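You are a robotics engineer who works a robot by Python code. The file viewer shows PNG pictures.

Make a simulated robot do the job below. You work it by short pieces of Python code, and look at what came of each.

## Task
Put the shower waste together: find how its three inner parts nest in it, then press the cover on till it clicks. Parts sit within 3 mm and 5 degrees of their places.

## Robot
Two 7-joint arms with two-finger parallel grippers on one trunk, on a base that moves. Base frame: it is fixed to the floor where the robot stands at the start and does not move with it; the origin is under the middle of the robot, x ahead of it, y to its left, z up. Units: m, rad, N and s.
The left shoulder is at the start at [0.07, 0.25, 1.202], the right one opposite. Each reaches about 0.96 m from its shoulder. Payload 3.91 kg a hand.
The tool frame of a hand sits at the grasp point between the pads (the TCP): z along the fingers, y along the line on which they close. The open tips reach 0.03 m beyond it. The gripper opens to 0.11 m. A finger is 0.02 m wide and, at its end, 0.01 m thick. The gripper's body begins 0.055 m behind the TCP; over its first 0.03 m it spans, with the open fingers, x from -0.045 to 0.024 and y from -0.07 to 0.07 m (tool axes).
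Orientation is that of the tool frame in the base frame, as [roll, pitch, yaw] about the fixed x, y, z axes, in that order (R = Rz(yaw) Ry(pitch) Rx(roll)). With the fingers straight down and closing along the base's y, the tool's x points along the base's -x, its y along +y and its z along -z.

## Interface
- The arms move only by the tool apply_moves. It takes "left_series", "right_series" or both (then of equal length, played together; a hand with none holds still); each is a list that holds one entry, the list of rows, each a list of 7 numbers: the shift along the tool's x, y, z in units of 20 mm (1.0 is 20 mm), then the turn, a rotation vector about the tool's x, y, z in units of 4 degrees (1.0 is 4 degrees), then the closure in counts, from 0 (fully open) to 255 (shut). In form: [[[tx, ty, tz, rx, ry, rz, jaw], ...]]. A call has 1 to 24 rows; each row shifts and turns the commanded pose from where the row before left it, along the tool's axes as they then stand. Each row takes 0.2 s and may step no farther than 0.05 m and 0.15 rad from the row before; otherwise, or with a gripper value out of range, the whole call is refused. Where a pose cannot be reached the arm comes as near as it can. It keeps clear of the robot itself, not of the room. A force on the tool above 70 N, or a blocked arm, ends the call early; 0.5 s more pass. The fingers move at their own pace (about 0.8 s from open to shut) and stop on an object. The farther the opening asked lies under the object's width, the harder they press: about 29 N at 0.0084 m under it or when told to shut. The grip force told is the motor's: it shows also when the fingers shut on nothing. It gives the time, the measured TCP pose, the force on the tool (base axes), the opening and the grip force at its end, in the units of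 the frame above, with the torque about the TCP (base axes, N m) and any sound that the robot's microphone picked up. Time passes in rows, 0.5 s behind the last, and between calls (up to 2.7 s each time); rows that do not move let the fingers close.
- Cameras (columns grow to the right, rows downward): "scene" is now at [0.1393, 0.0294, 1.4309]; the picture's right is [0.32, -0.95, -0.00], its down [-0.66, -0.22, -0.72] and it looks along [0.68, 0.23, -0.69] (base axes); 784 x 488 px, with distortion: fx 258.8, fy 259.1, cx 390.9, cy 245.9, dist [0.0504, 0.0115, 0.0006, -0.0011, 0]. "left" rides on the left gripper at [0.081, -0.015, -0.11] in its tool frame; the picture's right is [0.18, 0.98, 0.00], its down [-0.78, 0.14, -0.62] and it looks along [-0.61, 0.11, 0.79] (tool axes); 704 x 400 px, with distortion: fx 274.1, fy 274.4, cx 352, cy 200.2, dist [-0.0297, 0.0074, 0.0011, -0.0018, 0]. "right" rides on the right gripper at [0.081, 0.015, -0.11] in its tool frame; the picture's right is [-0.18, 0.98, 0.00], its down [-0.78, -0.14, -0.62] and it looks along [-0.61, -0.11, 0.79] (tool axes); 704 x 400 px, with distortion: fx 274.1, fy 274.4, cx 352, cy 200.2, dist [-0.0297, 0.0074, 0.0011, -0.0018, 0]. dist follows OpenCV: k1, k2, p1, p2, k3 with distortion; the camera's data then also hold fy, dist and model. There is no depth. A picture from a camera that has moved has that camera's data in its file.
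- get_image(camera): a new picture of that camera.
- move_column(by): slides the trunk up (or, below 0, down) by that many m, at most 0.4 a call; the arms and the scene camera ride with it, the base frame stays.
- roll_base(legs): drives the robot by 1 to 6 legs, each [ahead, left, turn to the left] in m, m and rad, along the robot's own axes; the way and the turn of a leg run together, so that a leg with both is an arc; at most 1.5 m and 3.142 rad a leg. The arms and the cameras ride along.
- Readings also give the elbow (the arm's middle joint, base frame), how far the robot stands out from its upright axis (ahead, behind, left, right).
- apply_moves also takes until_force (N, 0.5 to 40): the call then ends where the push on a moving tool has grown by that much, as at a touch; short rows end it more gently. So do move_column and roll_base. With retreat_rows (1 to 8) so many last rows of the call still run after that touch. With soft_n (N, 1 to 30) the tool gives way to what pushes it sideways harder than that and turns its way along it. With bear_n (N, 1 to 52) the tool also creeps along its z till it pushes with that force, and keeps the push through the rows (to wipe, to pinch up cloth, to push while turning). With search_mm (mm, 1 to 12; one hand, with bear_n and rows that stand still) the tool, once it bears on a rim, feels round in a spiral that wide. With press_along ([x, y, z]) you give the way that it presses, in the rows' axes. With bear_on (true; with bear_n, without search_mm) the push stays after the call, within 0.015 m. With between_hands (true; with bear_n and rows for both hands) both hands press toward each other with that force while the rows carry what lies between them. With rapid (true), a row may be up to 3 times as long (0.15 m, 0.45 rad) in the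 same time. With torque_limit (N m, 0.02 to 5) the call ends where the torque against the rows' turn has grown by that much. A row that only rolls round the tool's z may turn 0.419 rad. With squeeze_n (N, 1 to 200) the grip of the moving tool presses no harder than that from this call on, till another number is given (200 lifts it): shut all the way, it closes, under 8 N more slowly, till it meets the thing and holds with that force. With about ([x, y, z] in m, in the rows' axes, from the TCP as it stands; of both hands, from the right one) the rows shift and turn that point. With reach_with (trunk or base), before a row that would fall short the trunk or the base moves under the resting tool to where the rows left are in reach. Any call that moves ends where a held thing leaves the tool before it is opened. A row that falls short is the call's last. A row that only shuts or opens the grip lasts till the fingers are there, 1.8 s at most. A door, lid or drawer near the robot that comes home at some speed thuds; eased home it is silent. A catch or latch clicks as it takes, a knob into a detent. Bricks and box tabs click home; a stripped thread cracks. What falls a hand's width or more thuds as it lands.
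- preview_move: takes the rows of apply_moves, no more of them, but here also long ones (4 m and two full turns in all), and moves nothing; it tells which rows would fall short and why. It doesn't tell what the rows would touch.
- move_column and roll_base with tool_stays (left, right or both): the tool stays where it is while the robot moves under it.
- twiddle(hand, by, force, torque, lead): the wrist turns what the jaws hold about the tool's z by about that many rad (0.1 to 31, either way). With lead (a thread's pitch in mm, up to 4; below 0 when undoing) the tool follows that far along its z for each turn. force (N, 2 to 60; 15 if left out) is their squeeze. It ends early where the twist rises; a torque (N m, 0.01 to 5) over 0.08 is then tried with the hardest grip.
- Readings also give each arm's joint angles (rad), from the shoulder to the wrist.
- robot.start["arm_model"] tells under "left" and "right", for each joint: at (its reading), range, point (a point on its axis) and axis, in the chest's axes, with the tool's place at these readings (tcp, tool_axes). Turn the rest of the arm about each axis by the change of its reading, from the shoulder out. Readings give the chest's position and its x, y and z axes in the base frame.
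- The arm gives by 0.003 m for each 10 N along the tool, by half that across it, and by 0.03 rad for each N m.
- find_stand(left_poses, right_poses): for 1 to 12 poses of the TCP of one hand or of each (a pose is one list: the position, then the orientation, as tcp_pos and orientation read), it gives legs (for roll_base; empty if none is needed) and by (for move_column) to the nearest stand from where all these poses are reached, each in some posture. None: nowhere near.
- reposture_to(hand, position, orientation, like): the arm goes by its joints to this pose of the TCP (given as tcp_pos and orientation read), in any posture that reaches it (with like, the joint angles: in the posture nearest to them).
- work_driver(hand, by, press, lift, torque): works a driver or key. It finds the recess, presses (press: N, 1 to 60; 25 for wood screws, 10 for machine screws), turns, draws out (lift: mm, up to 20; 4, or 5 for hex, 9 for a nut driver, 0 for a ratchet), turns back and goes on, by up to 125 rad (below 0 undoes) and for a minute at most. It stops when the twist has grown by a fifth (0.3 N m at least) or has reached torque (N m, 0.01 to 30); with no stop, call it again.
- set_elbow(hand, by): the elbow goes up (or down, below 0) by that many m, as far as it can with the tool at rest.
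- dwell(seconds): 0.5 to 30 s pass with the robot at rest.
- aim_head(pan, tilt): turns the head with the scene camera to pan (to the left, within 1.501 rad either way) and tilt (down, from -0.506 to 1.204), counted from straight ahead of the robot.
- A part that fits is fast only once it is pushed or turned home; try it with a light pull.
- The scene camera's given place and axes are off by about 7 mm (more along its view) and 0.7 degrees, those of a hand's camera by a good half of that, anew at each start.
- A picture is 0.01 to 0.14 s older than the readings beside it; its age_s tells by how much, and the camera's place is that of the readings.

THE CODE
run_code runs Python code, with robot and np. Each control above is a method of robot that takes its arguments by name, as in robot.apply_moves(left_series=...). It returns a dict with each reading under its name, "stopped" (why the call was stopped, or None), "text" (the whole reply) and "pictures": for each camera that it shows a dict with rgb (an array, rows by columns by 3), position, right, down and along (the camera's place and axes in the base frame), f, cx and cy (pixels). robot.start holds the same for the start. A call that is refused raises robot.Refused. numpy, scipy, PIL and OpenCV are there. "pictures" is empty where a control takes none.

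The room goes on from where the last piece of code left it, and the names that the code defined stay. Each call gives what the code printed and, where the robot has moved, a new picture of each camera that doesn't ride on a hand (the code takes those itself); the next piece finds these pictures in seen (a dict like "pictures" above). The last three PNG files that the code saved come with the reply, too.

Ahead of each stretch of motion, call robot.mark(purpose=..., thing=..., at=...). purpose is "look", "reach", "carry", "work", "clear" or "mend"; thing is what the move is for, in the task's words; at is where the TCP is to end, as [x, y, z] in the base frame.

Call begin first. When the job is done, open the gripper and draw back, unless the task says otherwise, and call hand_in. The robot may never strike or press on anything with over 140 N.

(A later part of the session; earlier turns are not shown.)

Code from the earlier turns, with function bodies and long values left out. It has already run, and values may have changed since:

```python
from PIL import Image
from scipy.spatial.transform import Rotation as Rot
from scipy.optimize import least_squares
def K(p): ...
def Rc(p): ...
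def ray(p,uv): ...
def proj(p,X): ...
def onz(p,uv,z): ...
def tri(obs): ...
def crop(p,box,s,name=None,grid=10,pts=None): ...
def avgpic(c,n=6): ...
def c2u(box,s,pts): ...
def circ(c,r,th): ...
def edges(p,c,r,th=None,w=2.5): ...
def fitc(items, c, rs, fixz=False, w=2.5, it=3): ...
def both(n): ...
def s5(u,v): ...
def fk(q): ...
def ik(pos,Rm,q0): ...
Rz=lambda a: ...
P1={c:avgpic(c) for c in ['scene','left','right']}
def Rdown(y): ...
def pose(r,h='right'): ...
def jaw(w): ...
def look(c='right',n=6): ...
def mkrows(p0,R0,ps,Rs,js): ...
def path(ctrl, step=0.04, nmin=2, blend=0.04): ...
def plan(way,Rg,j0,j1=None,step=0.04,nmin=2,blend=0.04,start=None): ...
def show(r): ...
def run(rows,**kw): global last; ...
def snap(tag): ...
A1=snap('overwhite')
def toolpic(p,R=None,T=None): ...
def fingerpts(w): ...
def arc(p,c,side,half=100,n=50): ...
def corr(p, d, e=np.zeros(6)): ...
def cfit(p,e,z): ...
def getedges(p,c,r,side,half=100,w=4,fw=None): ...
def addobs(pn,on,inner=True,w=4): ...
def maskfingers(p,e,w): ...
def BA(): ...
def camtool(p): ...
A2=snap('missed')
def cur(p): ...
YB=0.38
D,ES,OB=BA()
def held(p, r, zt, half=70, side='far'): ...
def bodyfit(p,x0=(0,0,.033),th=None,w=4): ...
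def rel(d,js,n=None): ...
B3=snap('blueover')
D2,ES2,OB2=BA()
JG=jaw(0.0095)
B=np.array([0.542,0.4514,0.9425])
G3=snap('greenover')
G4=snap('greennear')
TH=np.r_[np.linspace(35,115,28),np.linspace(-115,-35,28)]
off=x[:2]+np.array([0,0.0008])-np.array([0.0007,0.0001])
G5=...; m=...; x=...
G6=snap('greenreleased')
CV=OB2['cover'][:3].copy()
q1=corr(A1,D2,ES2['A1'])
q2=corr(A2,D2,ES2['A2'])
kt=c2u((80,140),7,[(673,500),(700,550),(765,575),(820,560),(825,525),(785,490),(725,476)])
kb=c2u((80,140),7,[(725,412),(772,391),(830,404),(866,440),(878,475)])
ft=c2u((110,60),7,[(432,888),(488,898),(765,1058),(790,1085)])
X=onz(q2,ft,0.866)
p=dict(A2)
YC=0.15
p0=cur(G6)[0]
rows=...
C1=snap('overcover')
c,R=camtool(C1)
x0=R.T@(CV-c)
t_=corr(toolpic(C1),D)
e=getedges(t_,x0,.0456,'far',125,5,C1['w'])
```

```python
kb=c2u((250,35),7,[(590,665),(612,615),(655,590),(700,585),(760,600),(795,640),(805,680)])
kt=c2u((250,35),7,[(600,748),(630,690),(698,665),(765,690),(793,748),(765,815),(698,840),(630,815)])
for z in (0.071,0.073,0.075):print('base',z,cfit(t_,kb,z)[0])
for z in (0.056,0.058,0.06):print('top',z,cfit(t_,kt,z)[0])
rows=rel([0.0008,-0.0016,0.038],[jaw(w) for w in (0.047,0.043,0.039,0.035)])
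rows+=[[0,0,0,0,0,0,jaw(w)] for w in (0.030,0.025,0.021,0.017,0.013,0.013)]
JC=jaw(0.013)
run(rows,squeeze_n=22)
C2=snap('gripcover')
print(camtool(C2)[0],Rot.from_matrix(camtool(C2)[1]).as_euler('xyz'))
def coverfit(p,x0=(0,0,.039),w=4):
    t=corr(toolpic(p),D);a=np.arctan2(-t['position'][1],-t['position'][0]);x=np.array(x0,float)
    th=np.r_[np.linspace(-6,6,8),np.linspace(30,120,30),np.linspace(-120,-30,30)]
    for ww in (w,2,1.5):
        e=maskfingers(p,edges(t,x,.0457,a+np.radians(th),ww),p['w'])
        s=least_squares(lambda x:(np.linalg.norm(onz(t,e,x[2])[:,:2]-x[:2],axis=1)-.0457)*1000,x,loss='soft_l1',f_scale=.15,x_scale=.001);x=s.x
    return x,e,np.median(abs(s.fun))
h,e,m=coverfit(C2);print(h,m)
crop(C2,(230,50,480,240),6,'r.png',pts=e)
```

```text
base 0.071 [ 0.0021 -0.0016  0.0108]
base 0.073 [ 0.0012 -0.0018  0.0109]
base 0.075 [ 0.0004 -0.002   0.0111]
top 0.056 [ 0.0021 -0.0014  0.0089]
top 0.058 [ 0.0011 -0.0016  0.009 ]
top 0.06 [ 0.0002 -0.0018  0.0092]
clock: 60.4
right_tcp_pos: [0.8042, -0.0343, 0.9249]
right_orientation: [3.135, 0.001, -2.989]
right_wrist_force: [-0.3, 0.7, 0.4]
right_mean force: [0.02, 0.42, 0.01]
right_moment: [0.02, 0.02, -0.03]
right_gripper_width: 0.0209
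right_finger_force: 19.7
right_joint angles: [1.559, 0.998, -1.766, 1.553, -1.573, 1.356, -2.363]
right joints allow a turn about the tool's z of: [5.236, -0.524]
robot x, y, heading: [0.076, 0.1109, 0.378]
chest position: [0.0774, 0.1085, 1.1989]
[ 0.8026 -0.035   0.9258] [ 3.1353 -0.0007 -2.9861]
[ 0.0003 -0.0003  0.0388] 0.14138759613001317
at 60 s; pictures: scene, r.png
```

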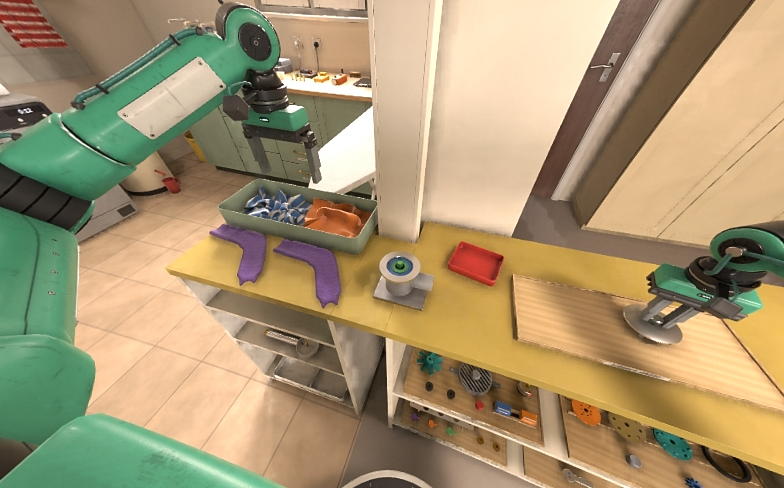

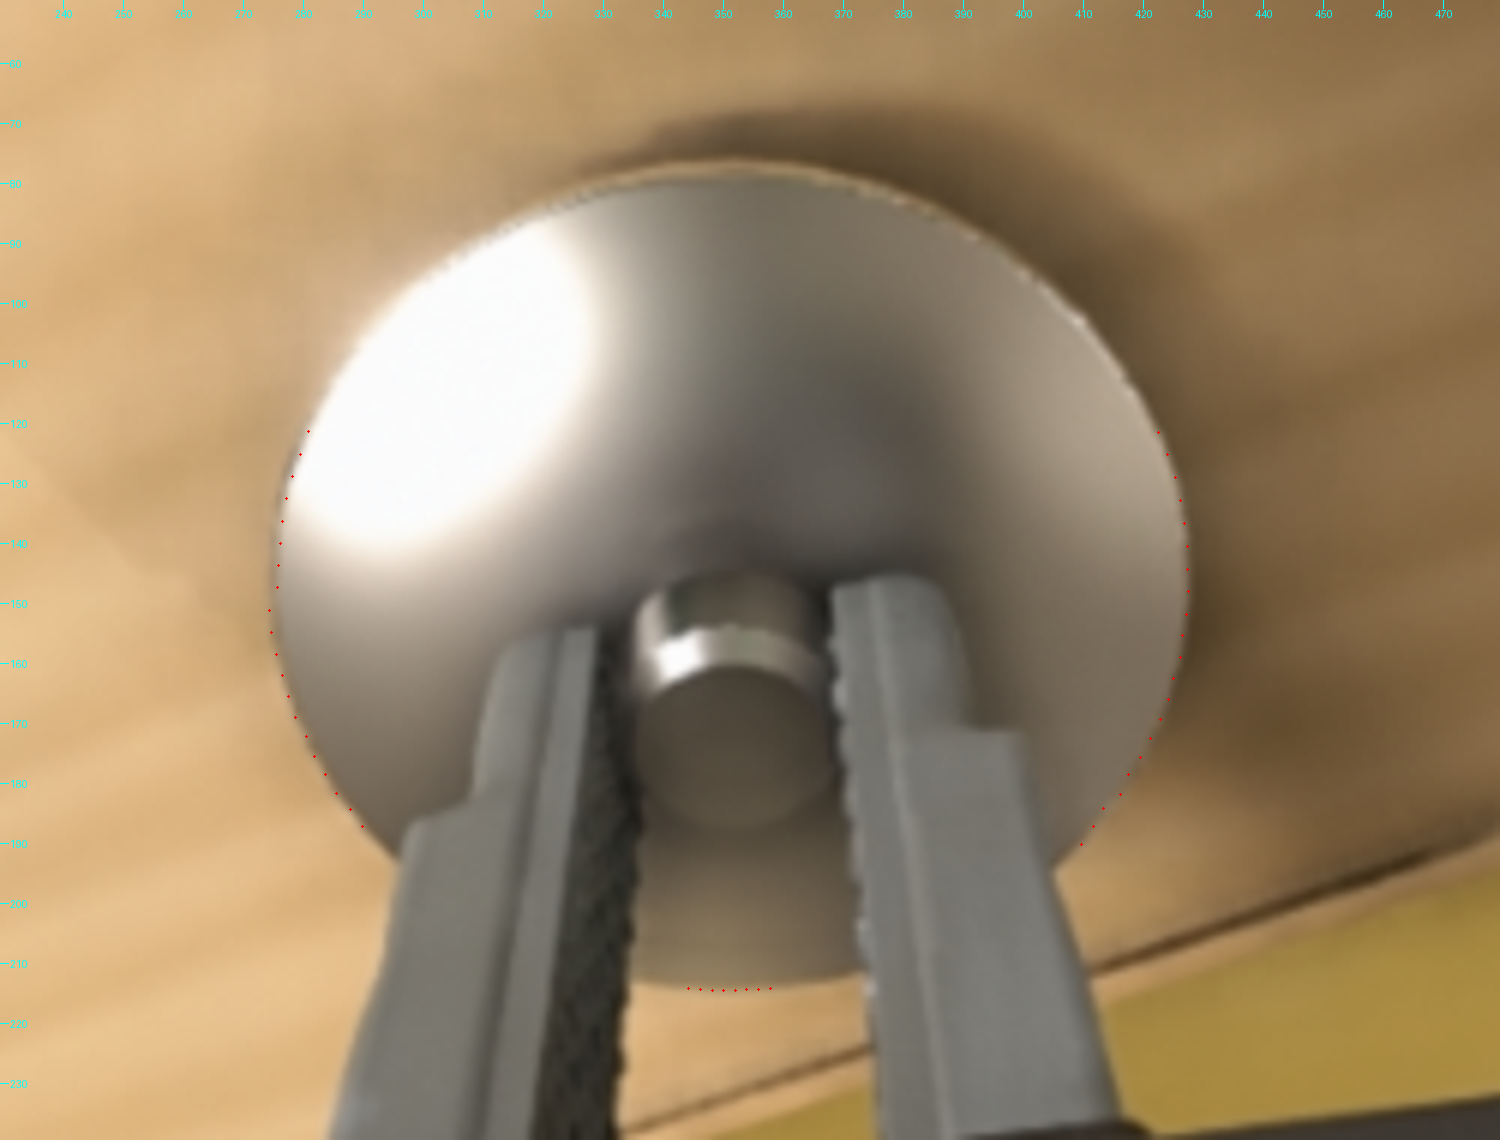

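```python
robot.mark(purpose='carry',thing='cover',at=[B[0],B[1],1.003])
p0=cur(C2)[0]
rows=plan([[p0[0],p0[1],1.035],[B[0]-.0005,B[1]-.001,1.03]],Rdown(YB),JC,step=0.049,blend=0.08,start=cur(C2))
print(len(rows))
run(rows)
C3=snap('coverover')
c,R=camtool(C3);print(c,Rot.from_matrix(R).as_euler('xyz'))
h,e,m=coverfit(C3);print(h,m)
x0=R.T@(B-c);print(x0)
t_=corr(toolpic(C3),D)
crop(C3,(230,20,480,230),6,'r.png',pts=np.r_[e,proj(t_,circ(x0,.05,np.linspace(-1.5,1.7,30)))])
L10=look('left');crop(L10,(0,0,260,130),5,'l.png')
crop(look('scene'),(360,215,445,315),10,'s.png')
```

```text
20
clock: 65.5
right_tcp_pos: [0.5405, 0.4509, 1.0257]
right_orientation: [-3.137, 0.001, -2.763]
right_wrist_force: [-0.2, 0.2, -0.1]
right_moment: [0.0, 0.02, 0.03]
right_gripper_width: 0.0209
right_finger_force: 19.8
right_joint angles: [1.679, -0.044, -1.66, 1.346, -1.452, 1.508, -1.761]
right joints allow a turn about the tool's z of: [4.887, -1.222]
robot x, y, heading: [0.076, 0.1109, 0.378]
chest position: [0.077, 0.1108, 1.2001]
[0.5422 0.4508 1.0262] [-3.1344 -0.     -2.7628]
[-0.0001 -0.0004  0.039 ] 0.1239844136680518
[-0.0001  0.0012  0.0837]
at 66 s; pictures: scene, r.png, l.png, s.png
```

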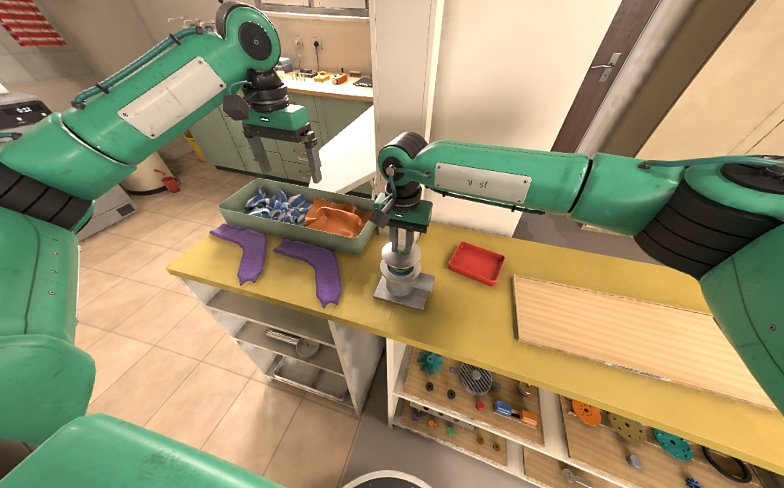

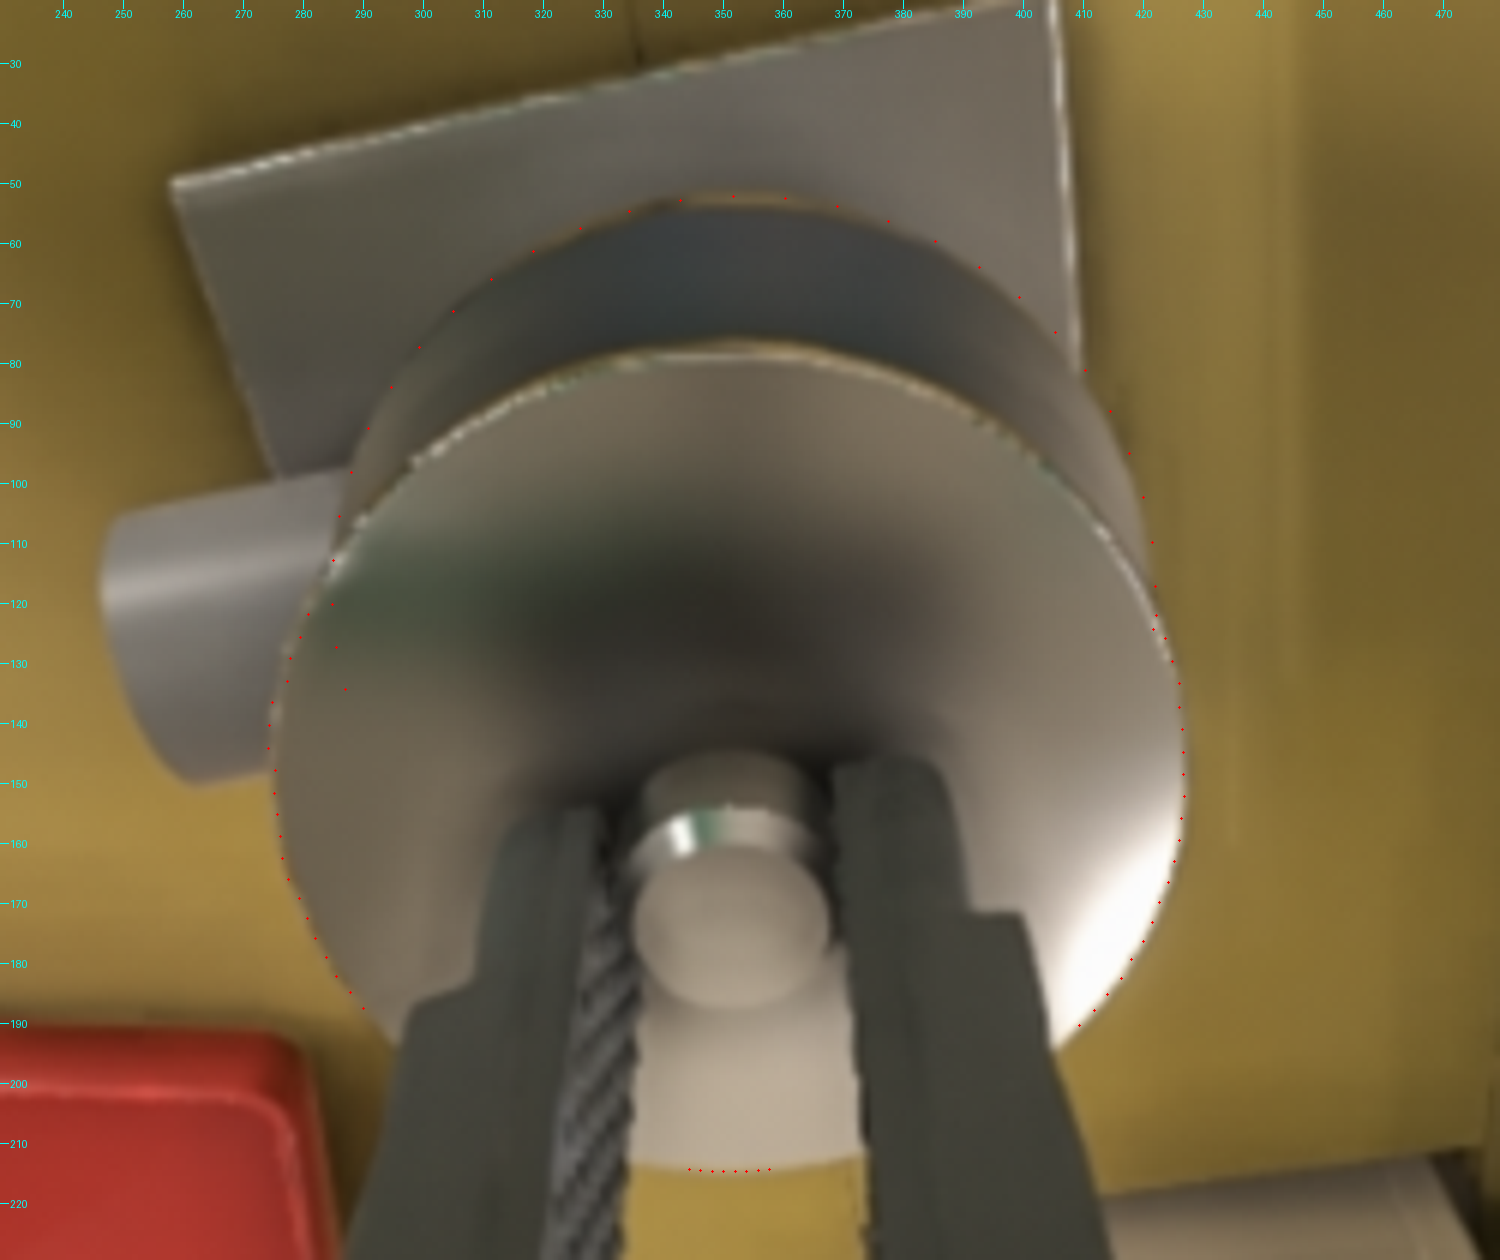

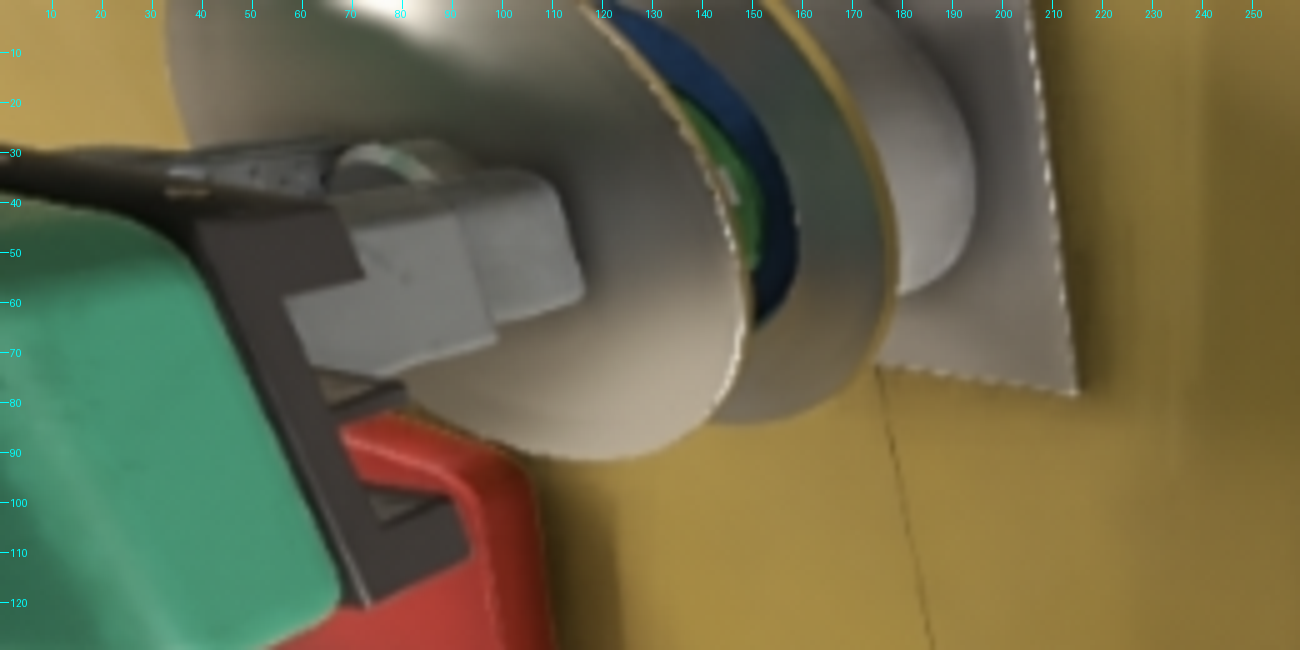

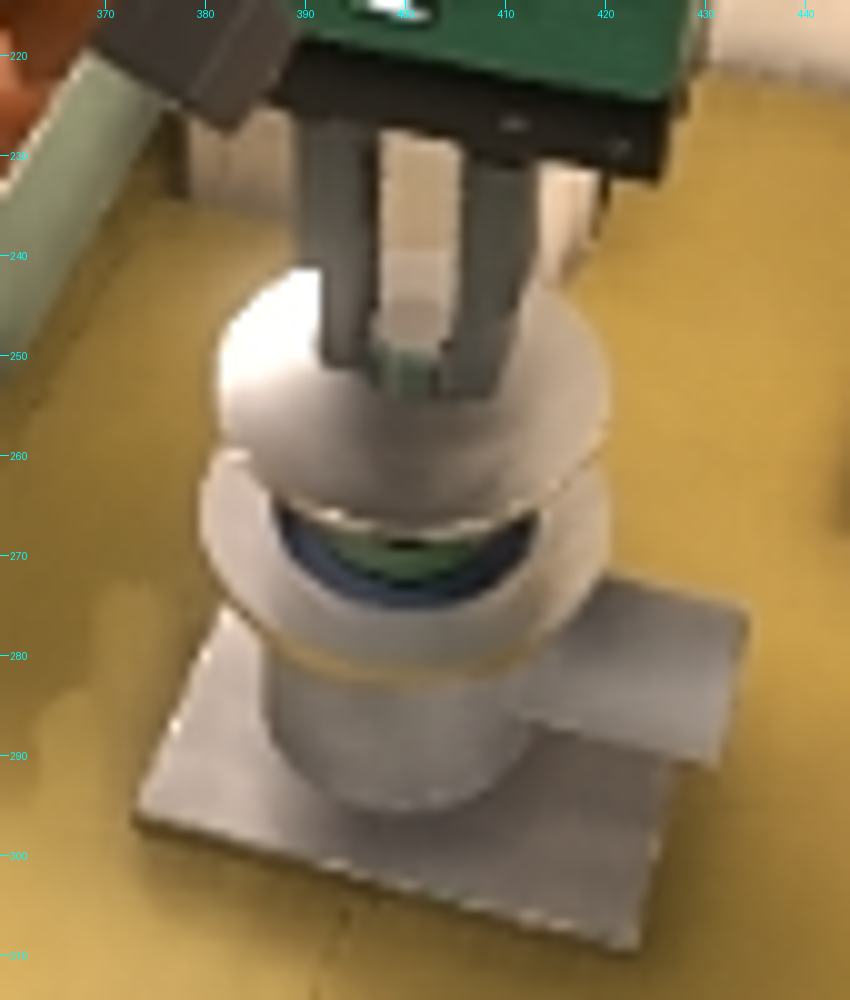

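```python
def nearfit(p,x0,w=2.5):
    t=corr(toolpic(p),D);a=np.arctan2(-t['position'][1],-t['position'][0])+np.pi;x=np.array(x0,float)
    th=np.linspace(-72,72,70)
    for ww in (w,1.5):
        e=edges(t,x,.05,a+np.radians(th),ww)
        s=least_squares(lambda y:(np.linalg.norm(onz(t,e,x[2])[:,:2]-y,axis=1)-.05)*1000,x[:2],loss='cauchy',f_scale=.2,x_scale=.001);x[:2]=s.x
    return x,e,np.median(abs(s.fun))
for p,x0_ in ((G3,[0.0012,0.001,0.082]),(G4,[0.0013,-0.0011,0.0643]),(B3,[0.0027,0.0024,0.0808]),(G5,[0.0011,-0.0005,0.0334])):
    r_=nearfit(p,x0_);print(p['tag'],r_[0]-x0_,r_[2],camtool(p)[0][2]-x0_[2],p['tcp'][2]-x0_[2])
x,e,m=nearfit(C3,[-0.0008,0.0005,0.084]);print(x,m)
crop(C3,(230,20,480,130),6,'r.png',pts=e)
```

```text
greenover [-0.0001  0.0002  0.    ] 0.25847791127467723 0.9411278598264007 0.9426
greennear [0. 0. 0.] 0.09796372768623024 0.9414557098773673 0.9433
blueover [ 0.0001 -0.      0.    ] 0.12600423963842963 0.9420071848452609 0.9421999999999999
greenin [-0.0001 -0.      0.    ] 0.09699744715670894 0.9432249361664158 0.9408
[-0.0005  0.0005  0.084 ] 0.1720574546306905
at 66 s; pictures: r.png
```

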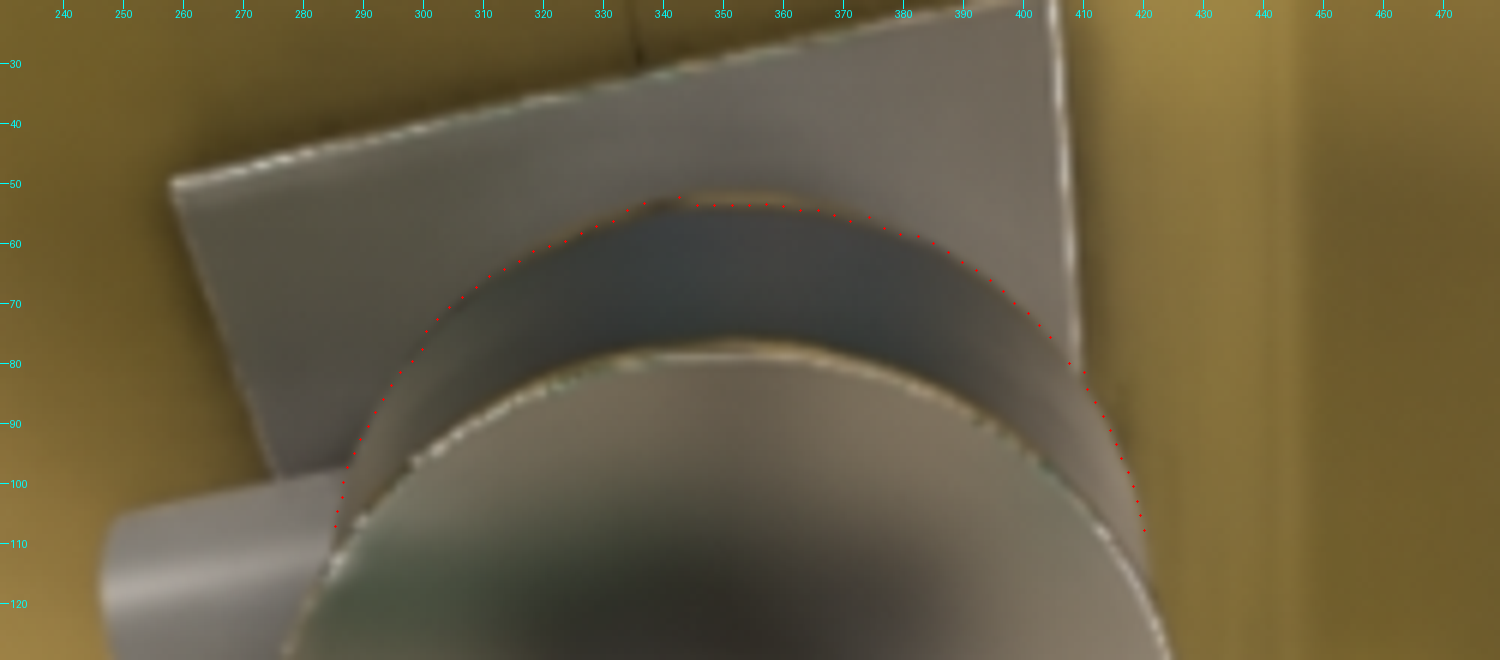

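```python
rows=rel([-0.0006,0.0008,0.018],[JC]*3)
for r_ in rows: r_[3]=float(-0.005/3/np.radians(4))
run(rows,about=[0,0,0.06])
C4=snap('covernear')
z=0.084-0.018
print(camtool(C4)[0],Rot.from_matrix(camtool(C4)[1]).as_euler('xyz'))
x,e,m=nearfit(C4,[0,0,z],3);h=coverfit(C4)[0];print('body',x,m,'cover',h)
off=x[:2]-np.array([0.0001,-0.0003])
if np.linalg.norm(off)<0.002:
    rows=[[off[0]/.02,off[1]/.02,0.05,0,0,0,JC]]+[[0,0,0.1,0,0,0,JC]]*7
    run([[float(v) for v in r_] for r_ in rows],until_force=4)
    C5=snap('covertouch')
    z=cur(C5)[0][2]-0.9422
    x,e,m=nearfit(C5,[0,0,z],3);h=coverfit(C5)[0];print('body',x,m,'cover',h)
    crop(C5,(230,30,480,240),6,'r.png',pts=e)
    L11=look('left');crop(L11,(0,0,260,130),5,'l.png')
```

```text
clock: 66.5
right_tcp_pos: [0.5409, 0.4516, 1.0077]
right_orientation: [3.139, 0.006, -2.765]
right_wrist_force: [-0.5, 0.1, 0.0]
right_moment: [-0.01, 0.02, -0.02]
right_gripper_width: 0.0209
right_finger_force: 19.8
right_joint angles: [1.655, -0.038, -1.674, 1.354, -1.475, 1.477, -1.758]
right joints allow a turn about the tool's z of: [4.887, -1.222]
robot x, y, heading: [0.076, 0.1109, 0.378]
chest position: [0.0772, 0.1107, 1.2001]
[0.542  0.4506 1.0092] [ 3.1371  0.0044 -2.7629]
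body [0.     0.0004 0.066 ] 0.11384507499150737 cover [ 0.0002 -0.0004  0.0388]
clock: 68.8
right_tcp_pos: [0.5413, 0.4511, 0.9948]
right_orientation: [3.139, 0.006, -2.763]
right_wrist_force: [0.2, -1.7, -2.1]
right_moment: [0.0, -0.05, -0.02]
right_gripper_width: 0.0209
right_finger_force: 19.6
right_joint angles: [1.637, -0.042, -1.686, 1.349, -1.487, 1.463, -1.759]
right joints allow a turn about the tool's z of: [5.061, -1.222]
robot x, y, heading: [0.076, 0.1109, 0.378]
chest position: [0.077, 0.1106, 1.2]
heard: snap
stopped in row 8 (right hand): the force on the tool changed by as much as was asked; the commanded pose now lies on the row's line, as far along as the tool got
body [ 0.0001 -0.0003  0.0535] 0.1207976230258867 cover [ 0.0005 -0.0004  0.0386]
at 69 s; pictures: scene, r.png, l.png
```

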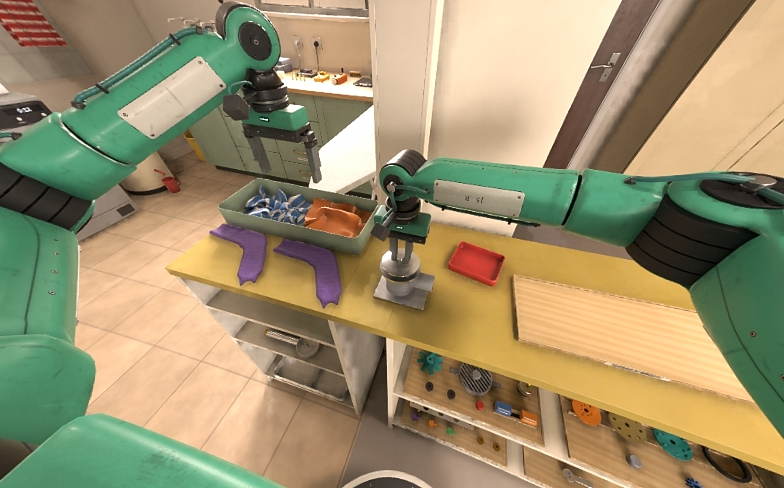

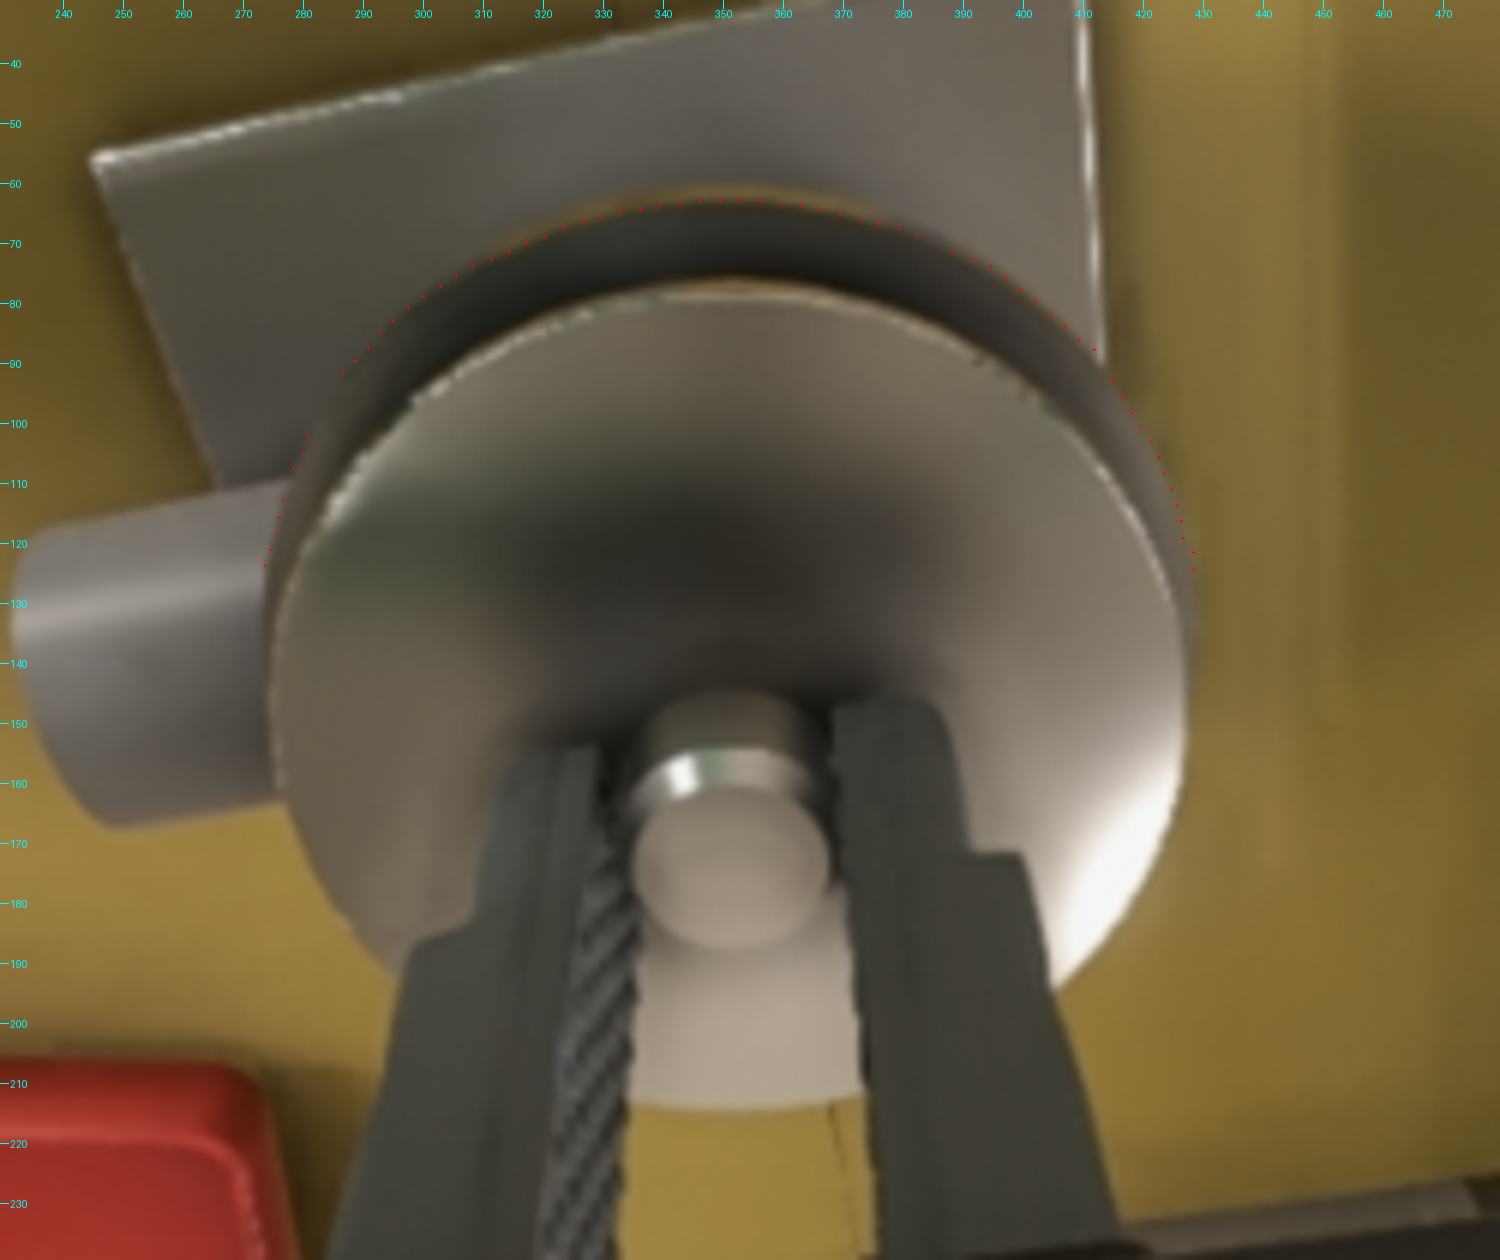

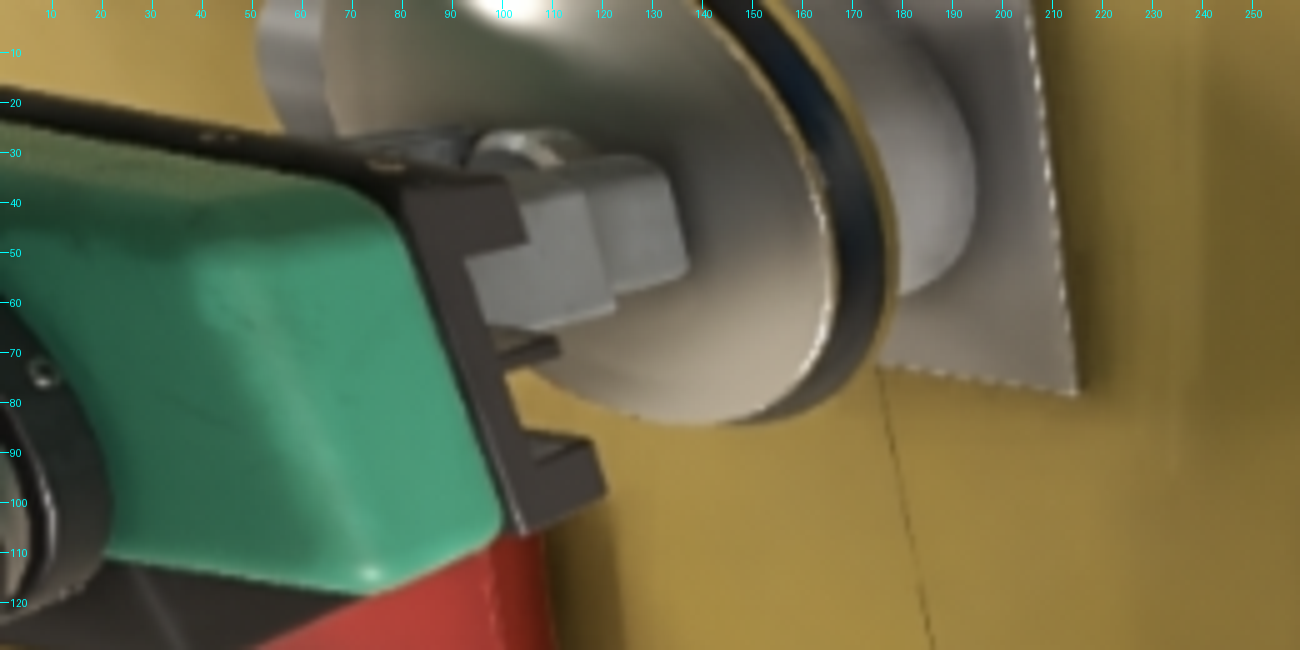

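```python
robot.mark(purpose='work',thing='cover',at=[0.5415,0.4511,0.993])
run([[0,0,0.075,0,0,0,JC]]*4,until_force=20)
C6=snap('coverpressed')
z=cur(C6)[0][2]-0.9422
x,e,m=nearfit(C6,[0,0,z],3);h=coverfit(C6)[0];print('body',x,m,'cover',h)
L12=look('left');crop(L12,(0,0,260,130),5,'l.png')
crop(C6,(230,30,480,240),6,'r.png',pts=e)
```

```text
clock: 69.9
right_tcp_pos: [0.5413, 0.4512, 0.9948]
right_orientation: [3.139, 0.006, -2.763]
right_wrist_force: [1.1, -2.7, 10.5]
right_moment: [-0.08, 0.02, -0.02]
right_gripper_width: 0.0209
right_finger_force: 19.2
right_joint angles: [1.635, -0.045, -1.686, 1.344, -1.487, 1.464, -1.761]
right joints allow a turn about the tool's z of: [5.061, -1.222]
robot x, y, heading: [0.076, 0.1109, 0.378]
chest position: [0.0768, 0.11, 1.1993]
body [ 0.0001 -0.0003  0.0535] 0.10742476238895238 cover [ 0.0004 -0.0004  0.0387]
at 70 s; pictures: scene, l.png, r.png
```

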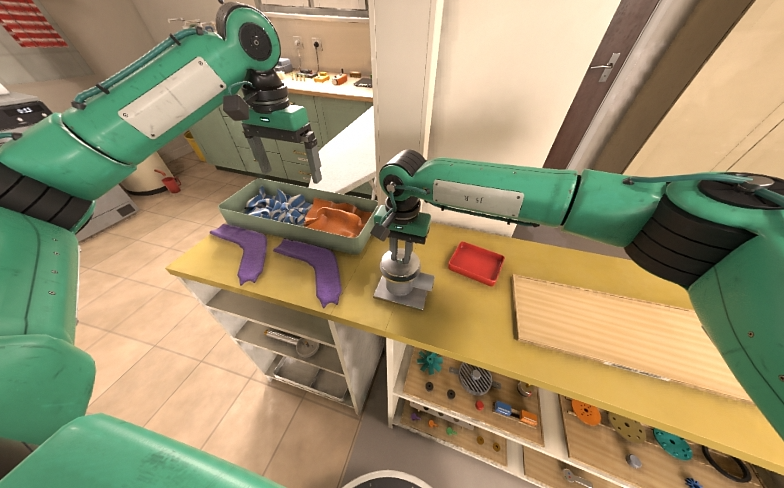

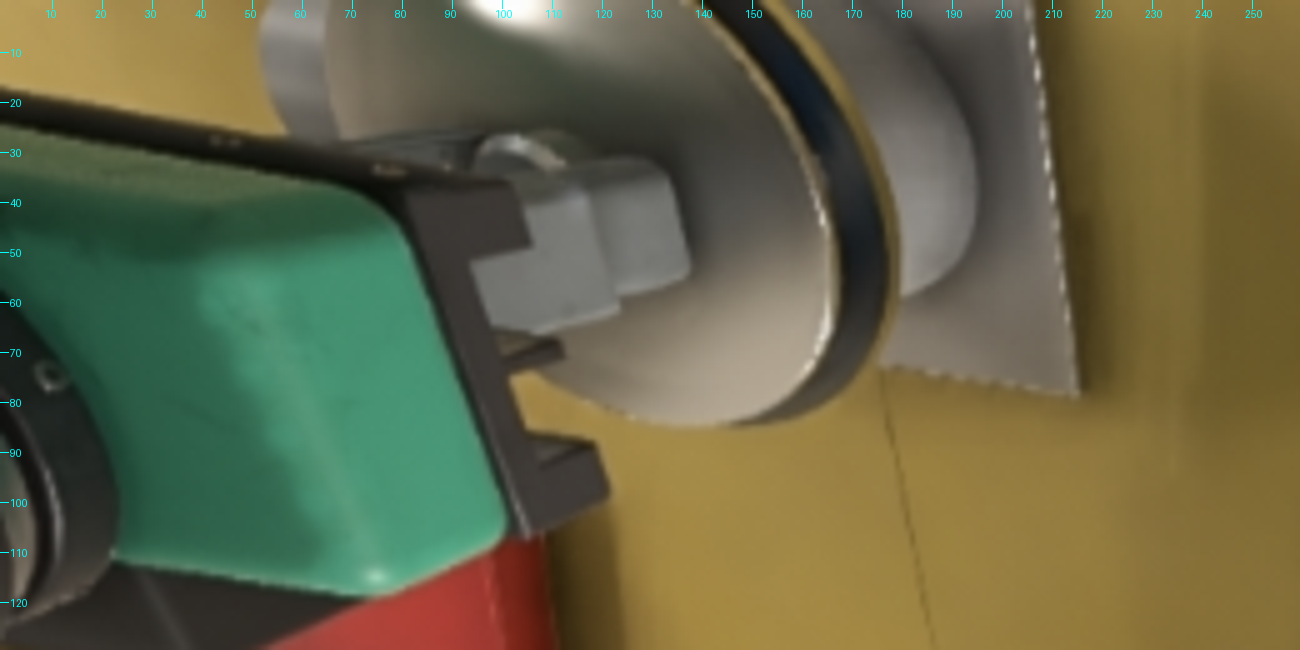

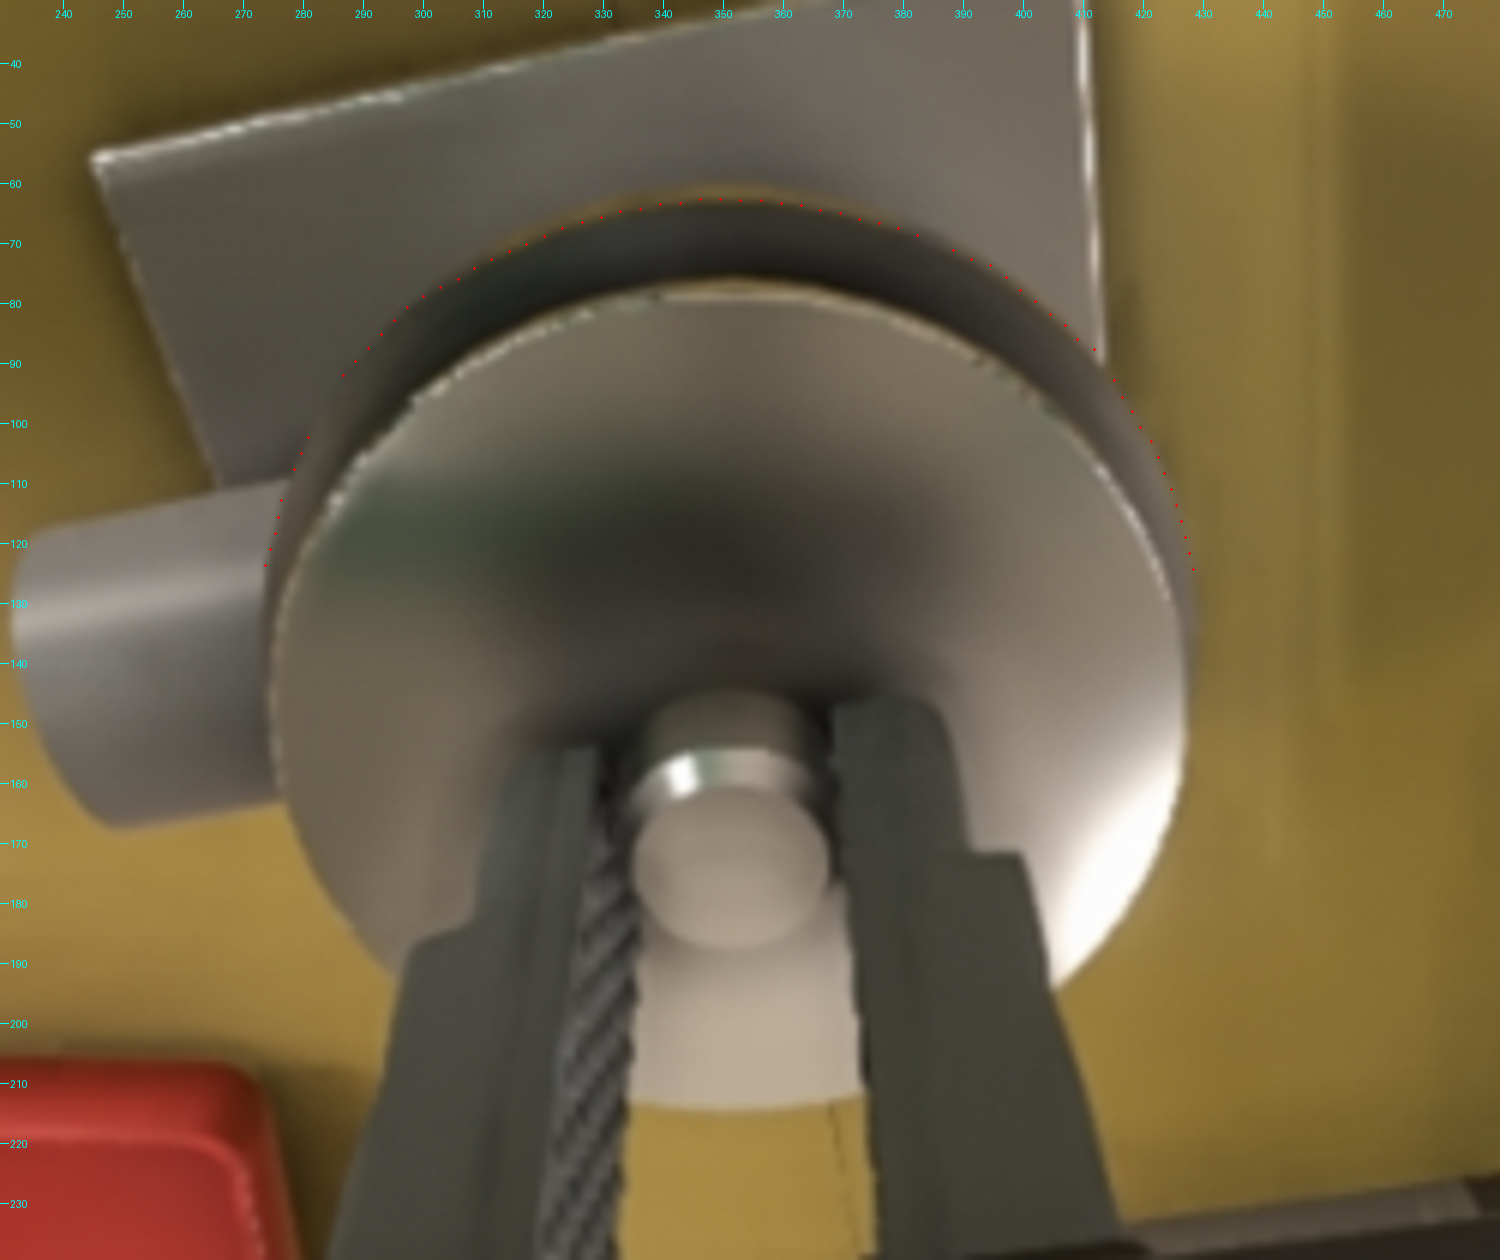

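```python
robot.mark(purpose='work',thing='cover',at=[0.5415,0.4511,0.996])
run([[0,0,-0.085,0,0,0,JC]]*4+[[0,0,0,0,0,0,JC]]*2)
C7=snap('coverpulled')
z=cur(C7)[0][2]-0.9422
x,e,m=nearfit(C7,[0,0,z],3);h=coverfit(C7)[0];print('body',x,m,'cover',h)
crop(C7,(230,30,480,240),6,'r.png',pts=e)
```

```text
clock: 71.2
right_tcp_pos: [0.5413, 0.4512, 0.9948]
right_orientation: [3.139, 0.006, -2.763]
right_wrist_force: [0.4, -2.7, -4.5]
right_mean force: [-0.14, -3.35, -4.51]
right_moment: [0.01, 0.0, 0.03]
right_gripper_width: 0.0209
right_finger_force: 19.6
right_joint angles: [1.637, -0.042, -1.686, 1.349, -1.487, 1.464, -1.758]
right joints allow a turn about the tool's z of: [5.061, -1.222]
robot x, y, heading: [0.076, 0.1109, 0.378]
chest position: [0.0766, 0.1109, 1.2002]
body [ 0.0001 -0.0004  0.0535] 0.10249211610070807 cover [ 0.0005 -0.0004  0.0386]
at 71 s; pictures: scene, r.png
```

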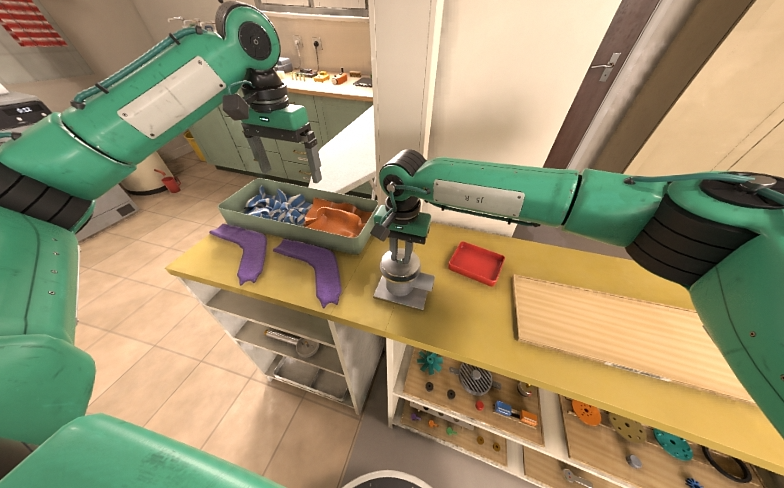

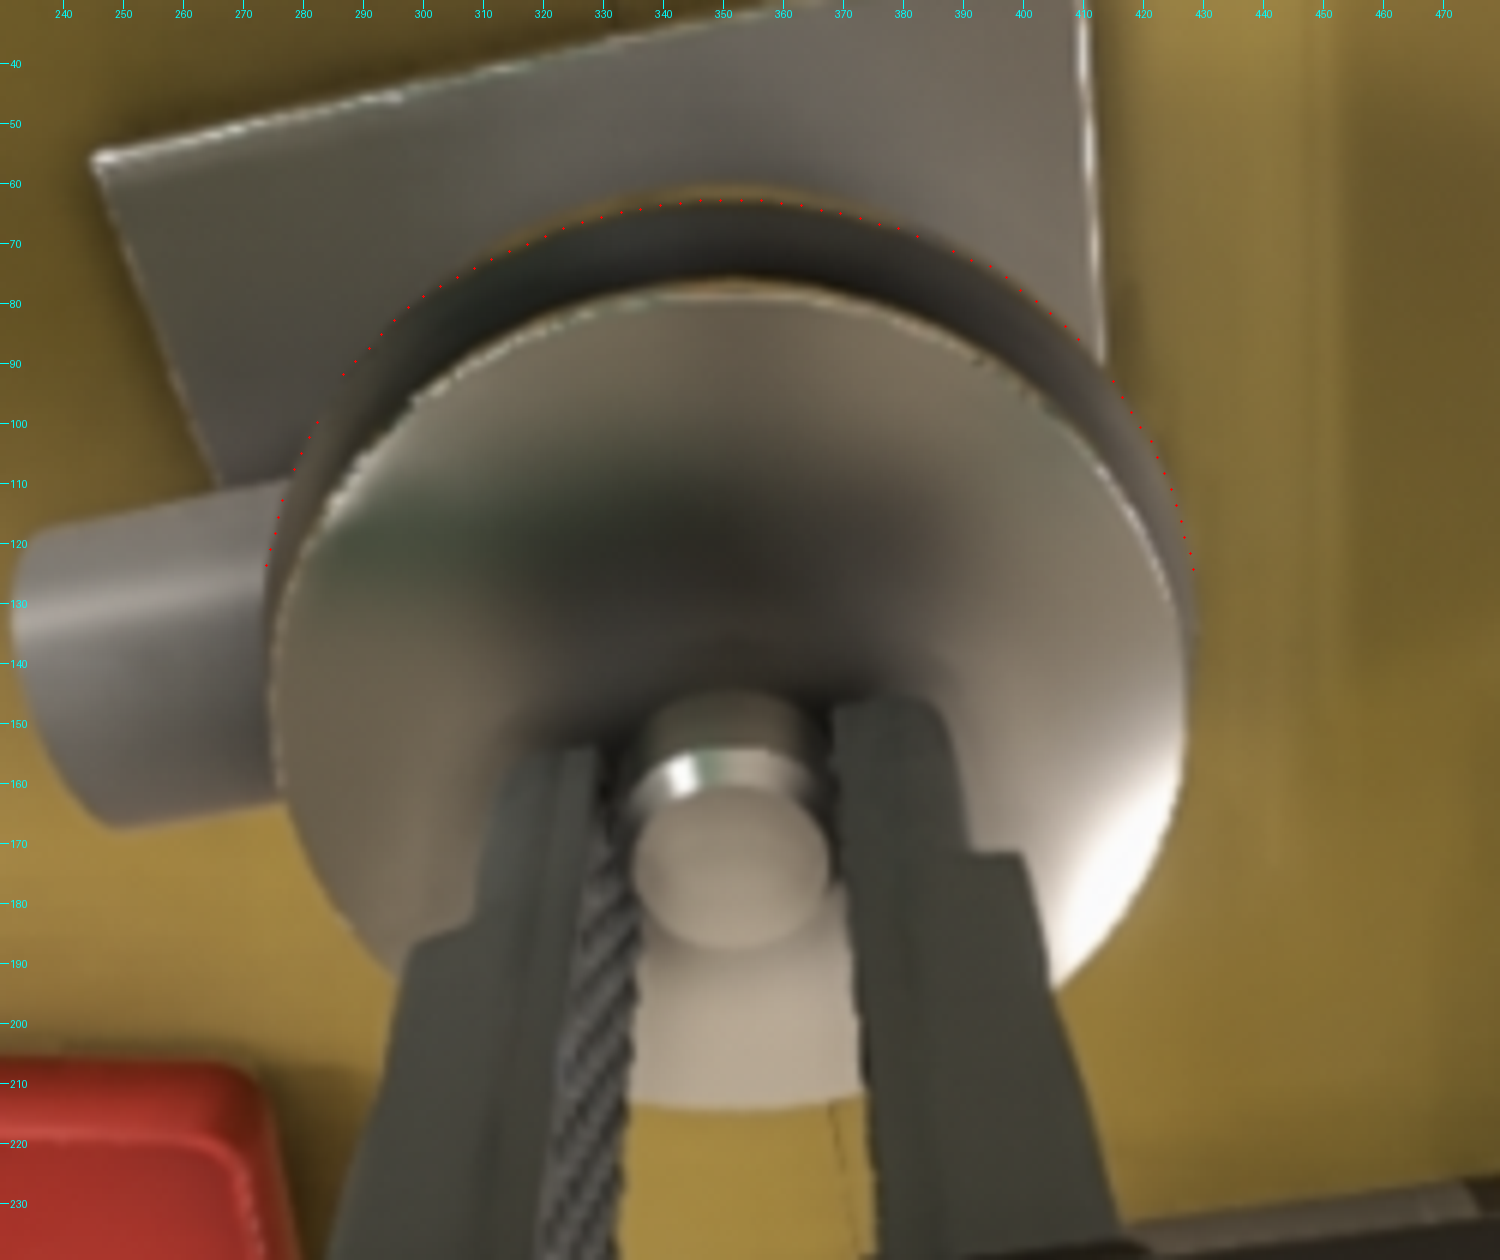

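```python
end=np.array([0.53,0.36,1.13])
robot.mark(purpose='clear',thing='cover',at=end.tolist())
p0=cur(C7)[0]
rows=[[0,0,0,0,0,0,jaw(0.028)],[0,0,0,0,0,0,jaw(0.042)]]+plan([[p0[0],p0[1],1.07],end],Rdown(YB),jaw(0.05),0,step=0.04,blend=0.04,start=cur(C7))
run(rows)
C8=snap('final')
c,R=camtool(C8)
q=corr(C8,D)
pts=np.r_[proj(q,circ([B[0],B[1],0.9422],.05,np.linspace(0,6.28,40))),proj(q,circ([B[0],B[1],0.957],.0457,np.linspace(0,6.28,40)))]
crop(C8,(310,20,540,190),6,'r.png',pts=pts)
L13=look('left');crop(L13,(0,0,260,130),5,'l.png')
Sf=look('scene')
Image.fromarray(np.vstack([P1['scene']['rgb'][160:400,150:784],Sf['rgb'][160:400,150:784]])).resize((1268,960),Image.LANCZOS).save('s.png')
```

```text
clock: 74.3
right_tcp_pos: [0.529, 0.3603, 1.1331]
right_orientation: [3.141, -0.003, -2.761]
right_wrist_force: [-0.1, 0.4, -0.7]
right_moment: [0.03, 0.04, 0.0]
right_gripper_width: 0.1102
right_finger_force: 0.1
right_joint angles: [1.815, 0.175, -1.532, 1.634, -1.328, 1.634, -1.672]
right joints allow a turn about the tool's z of: [5.411, -1.222]
robot x, y, heading: [0.076, 0.1109, 0.378]
chest position: [0.0763, 0.1106, 1.2003]
at 74 s; pictures: scene, r.png, l.png, s.png
```

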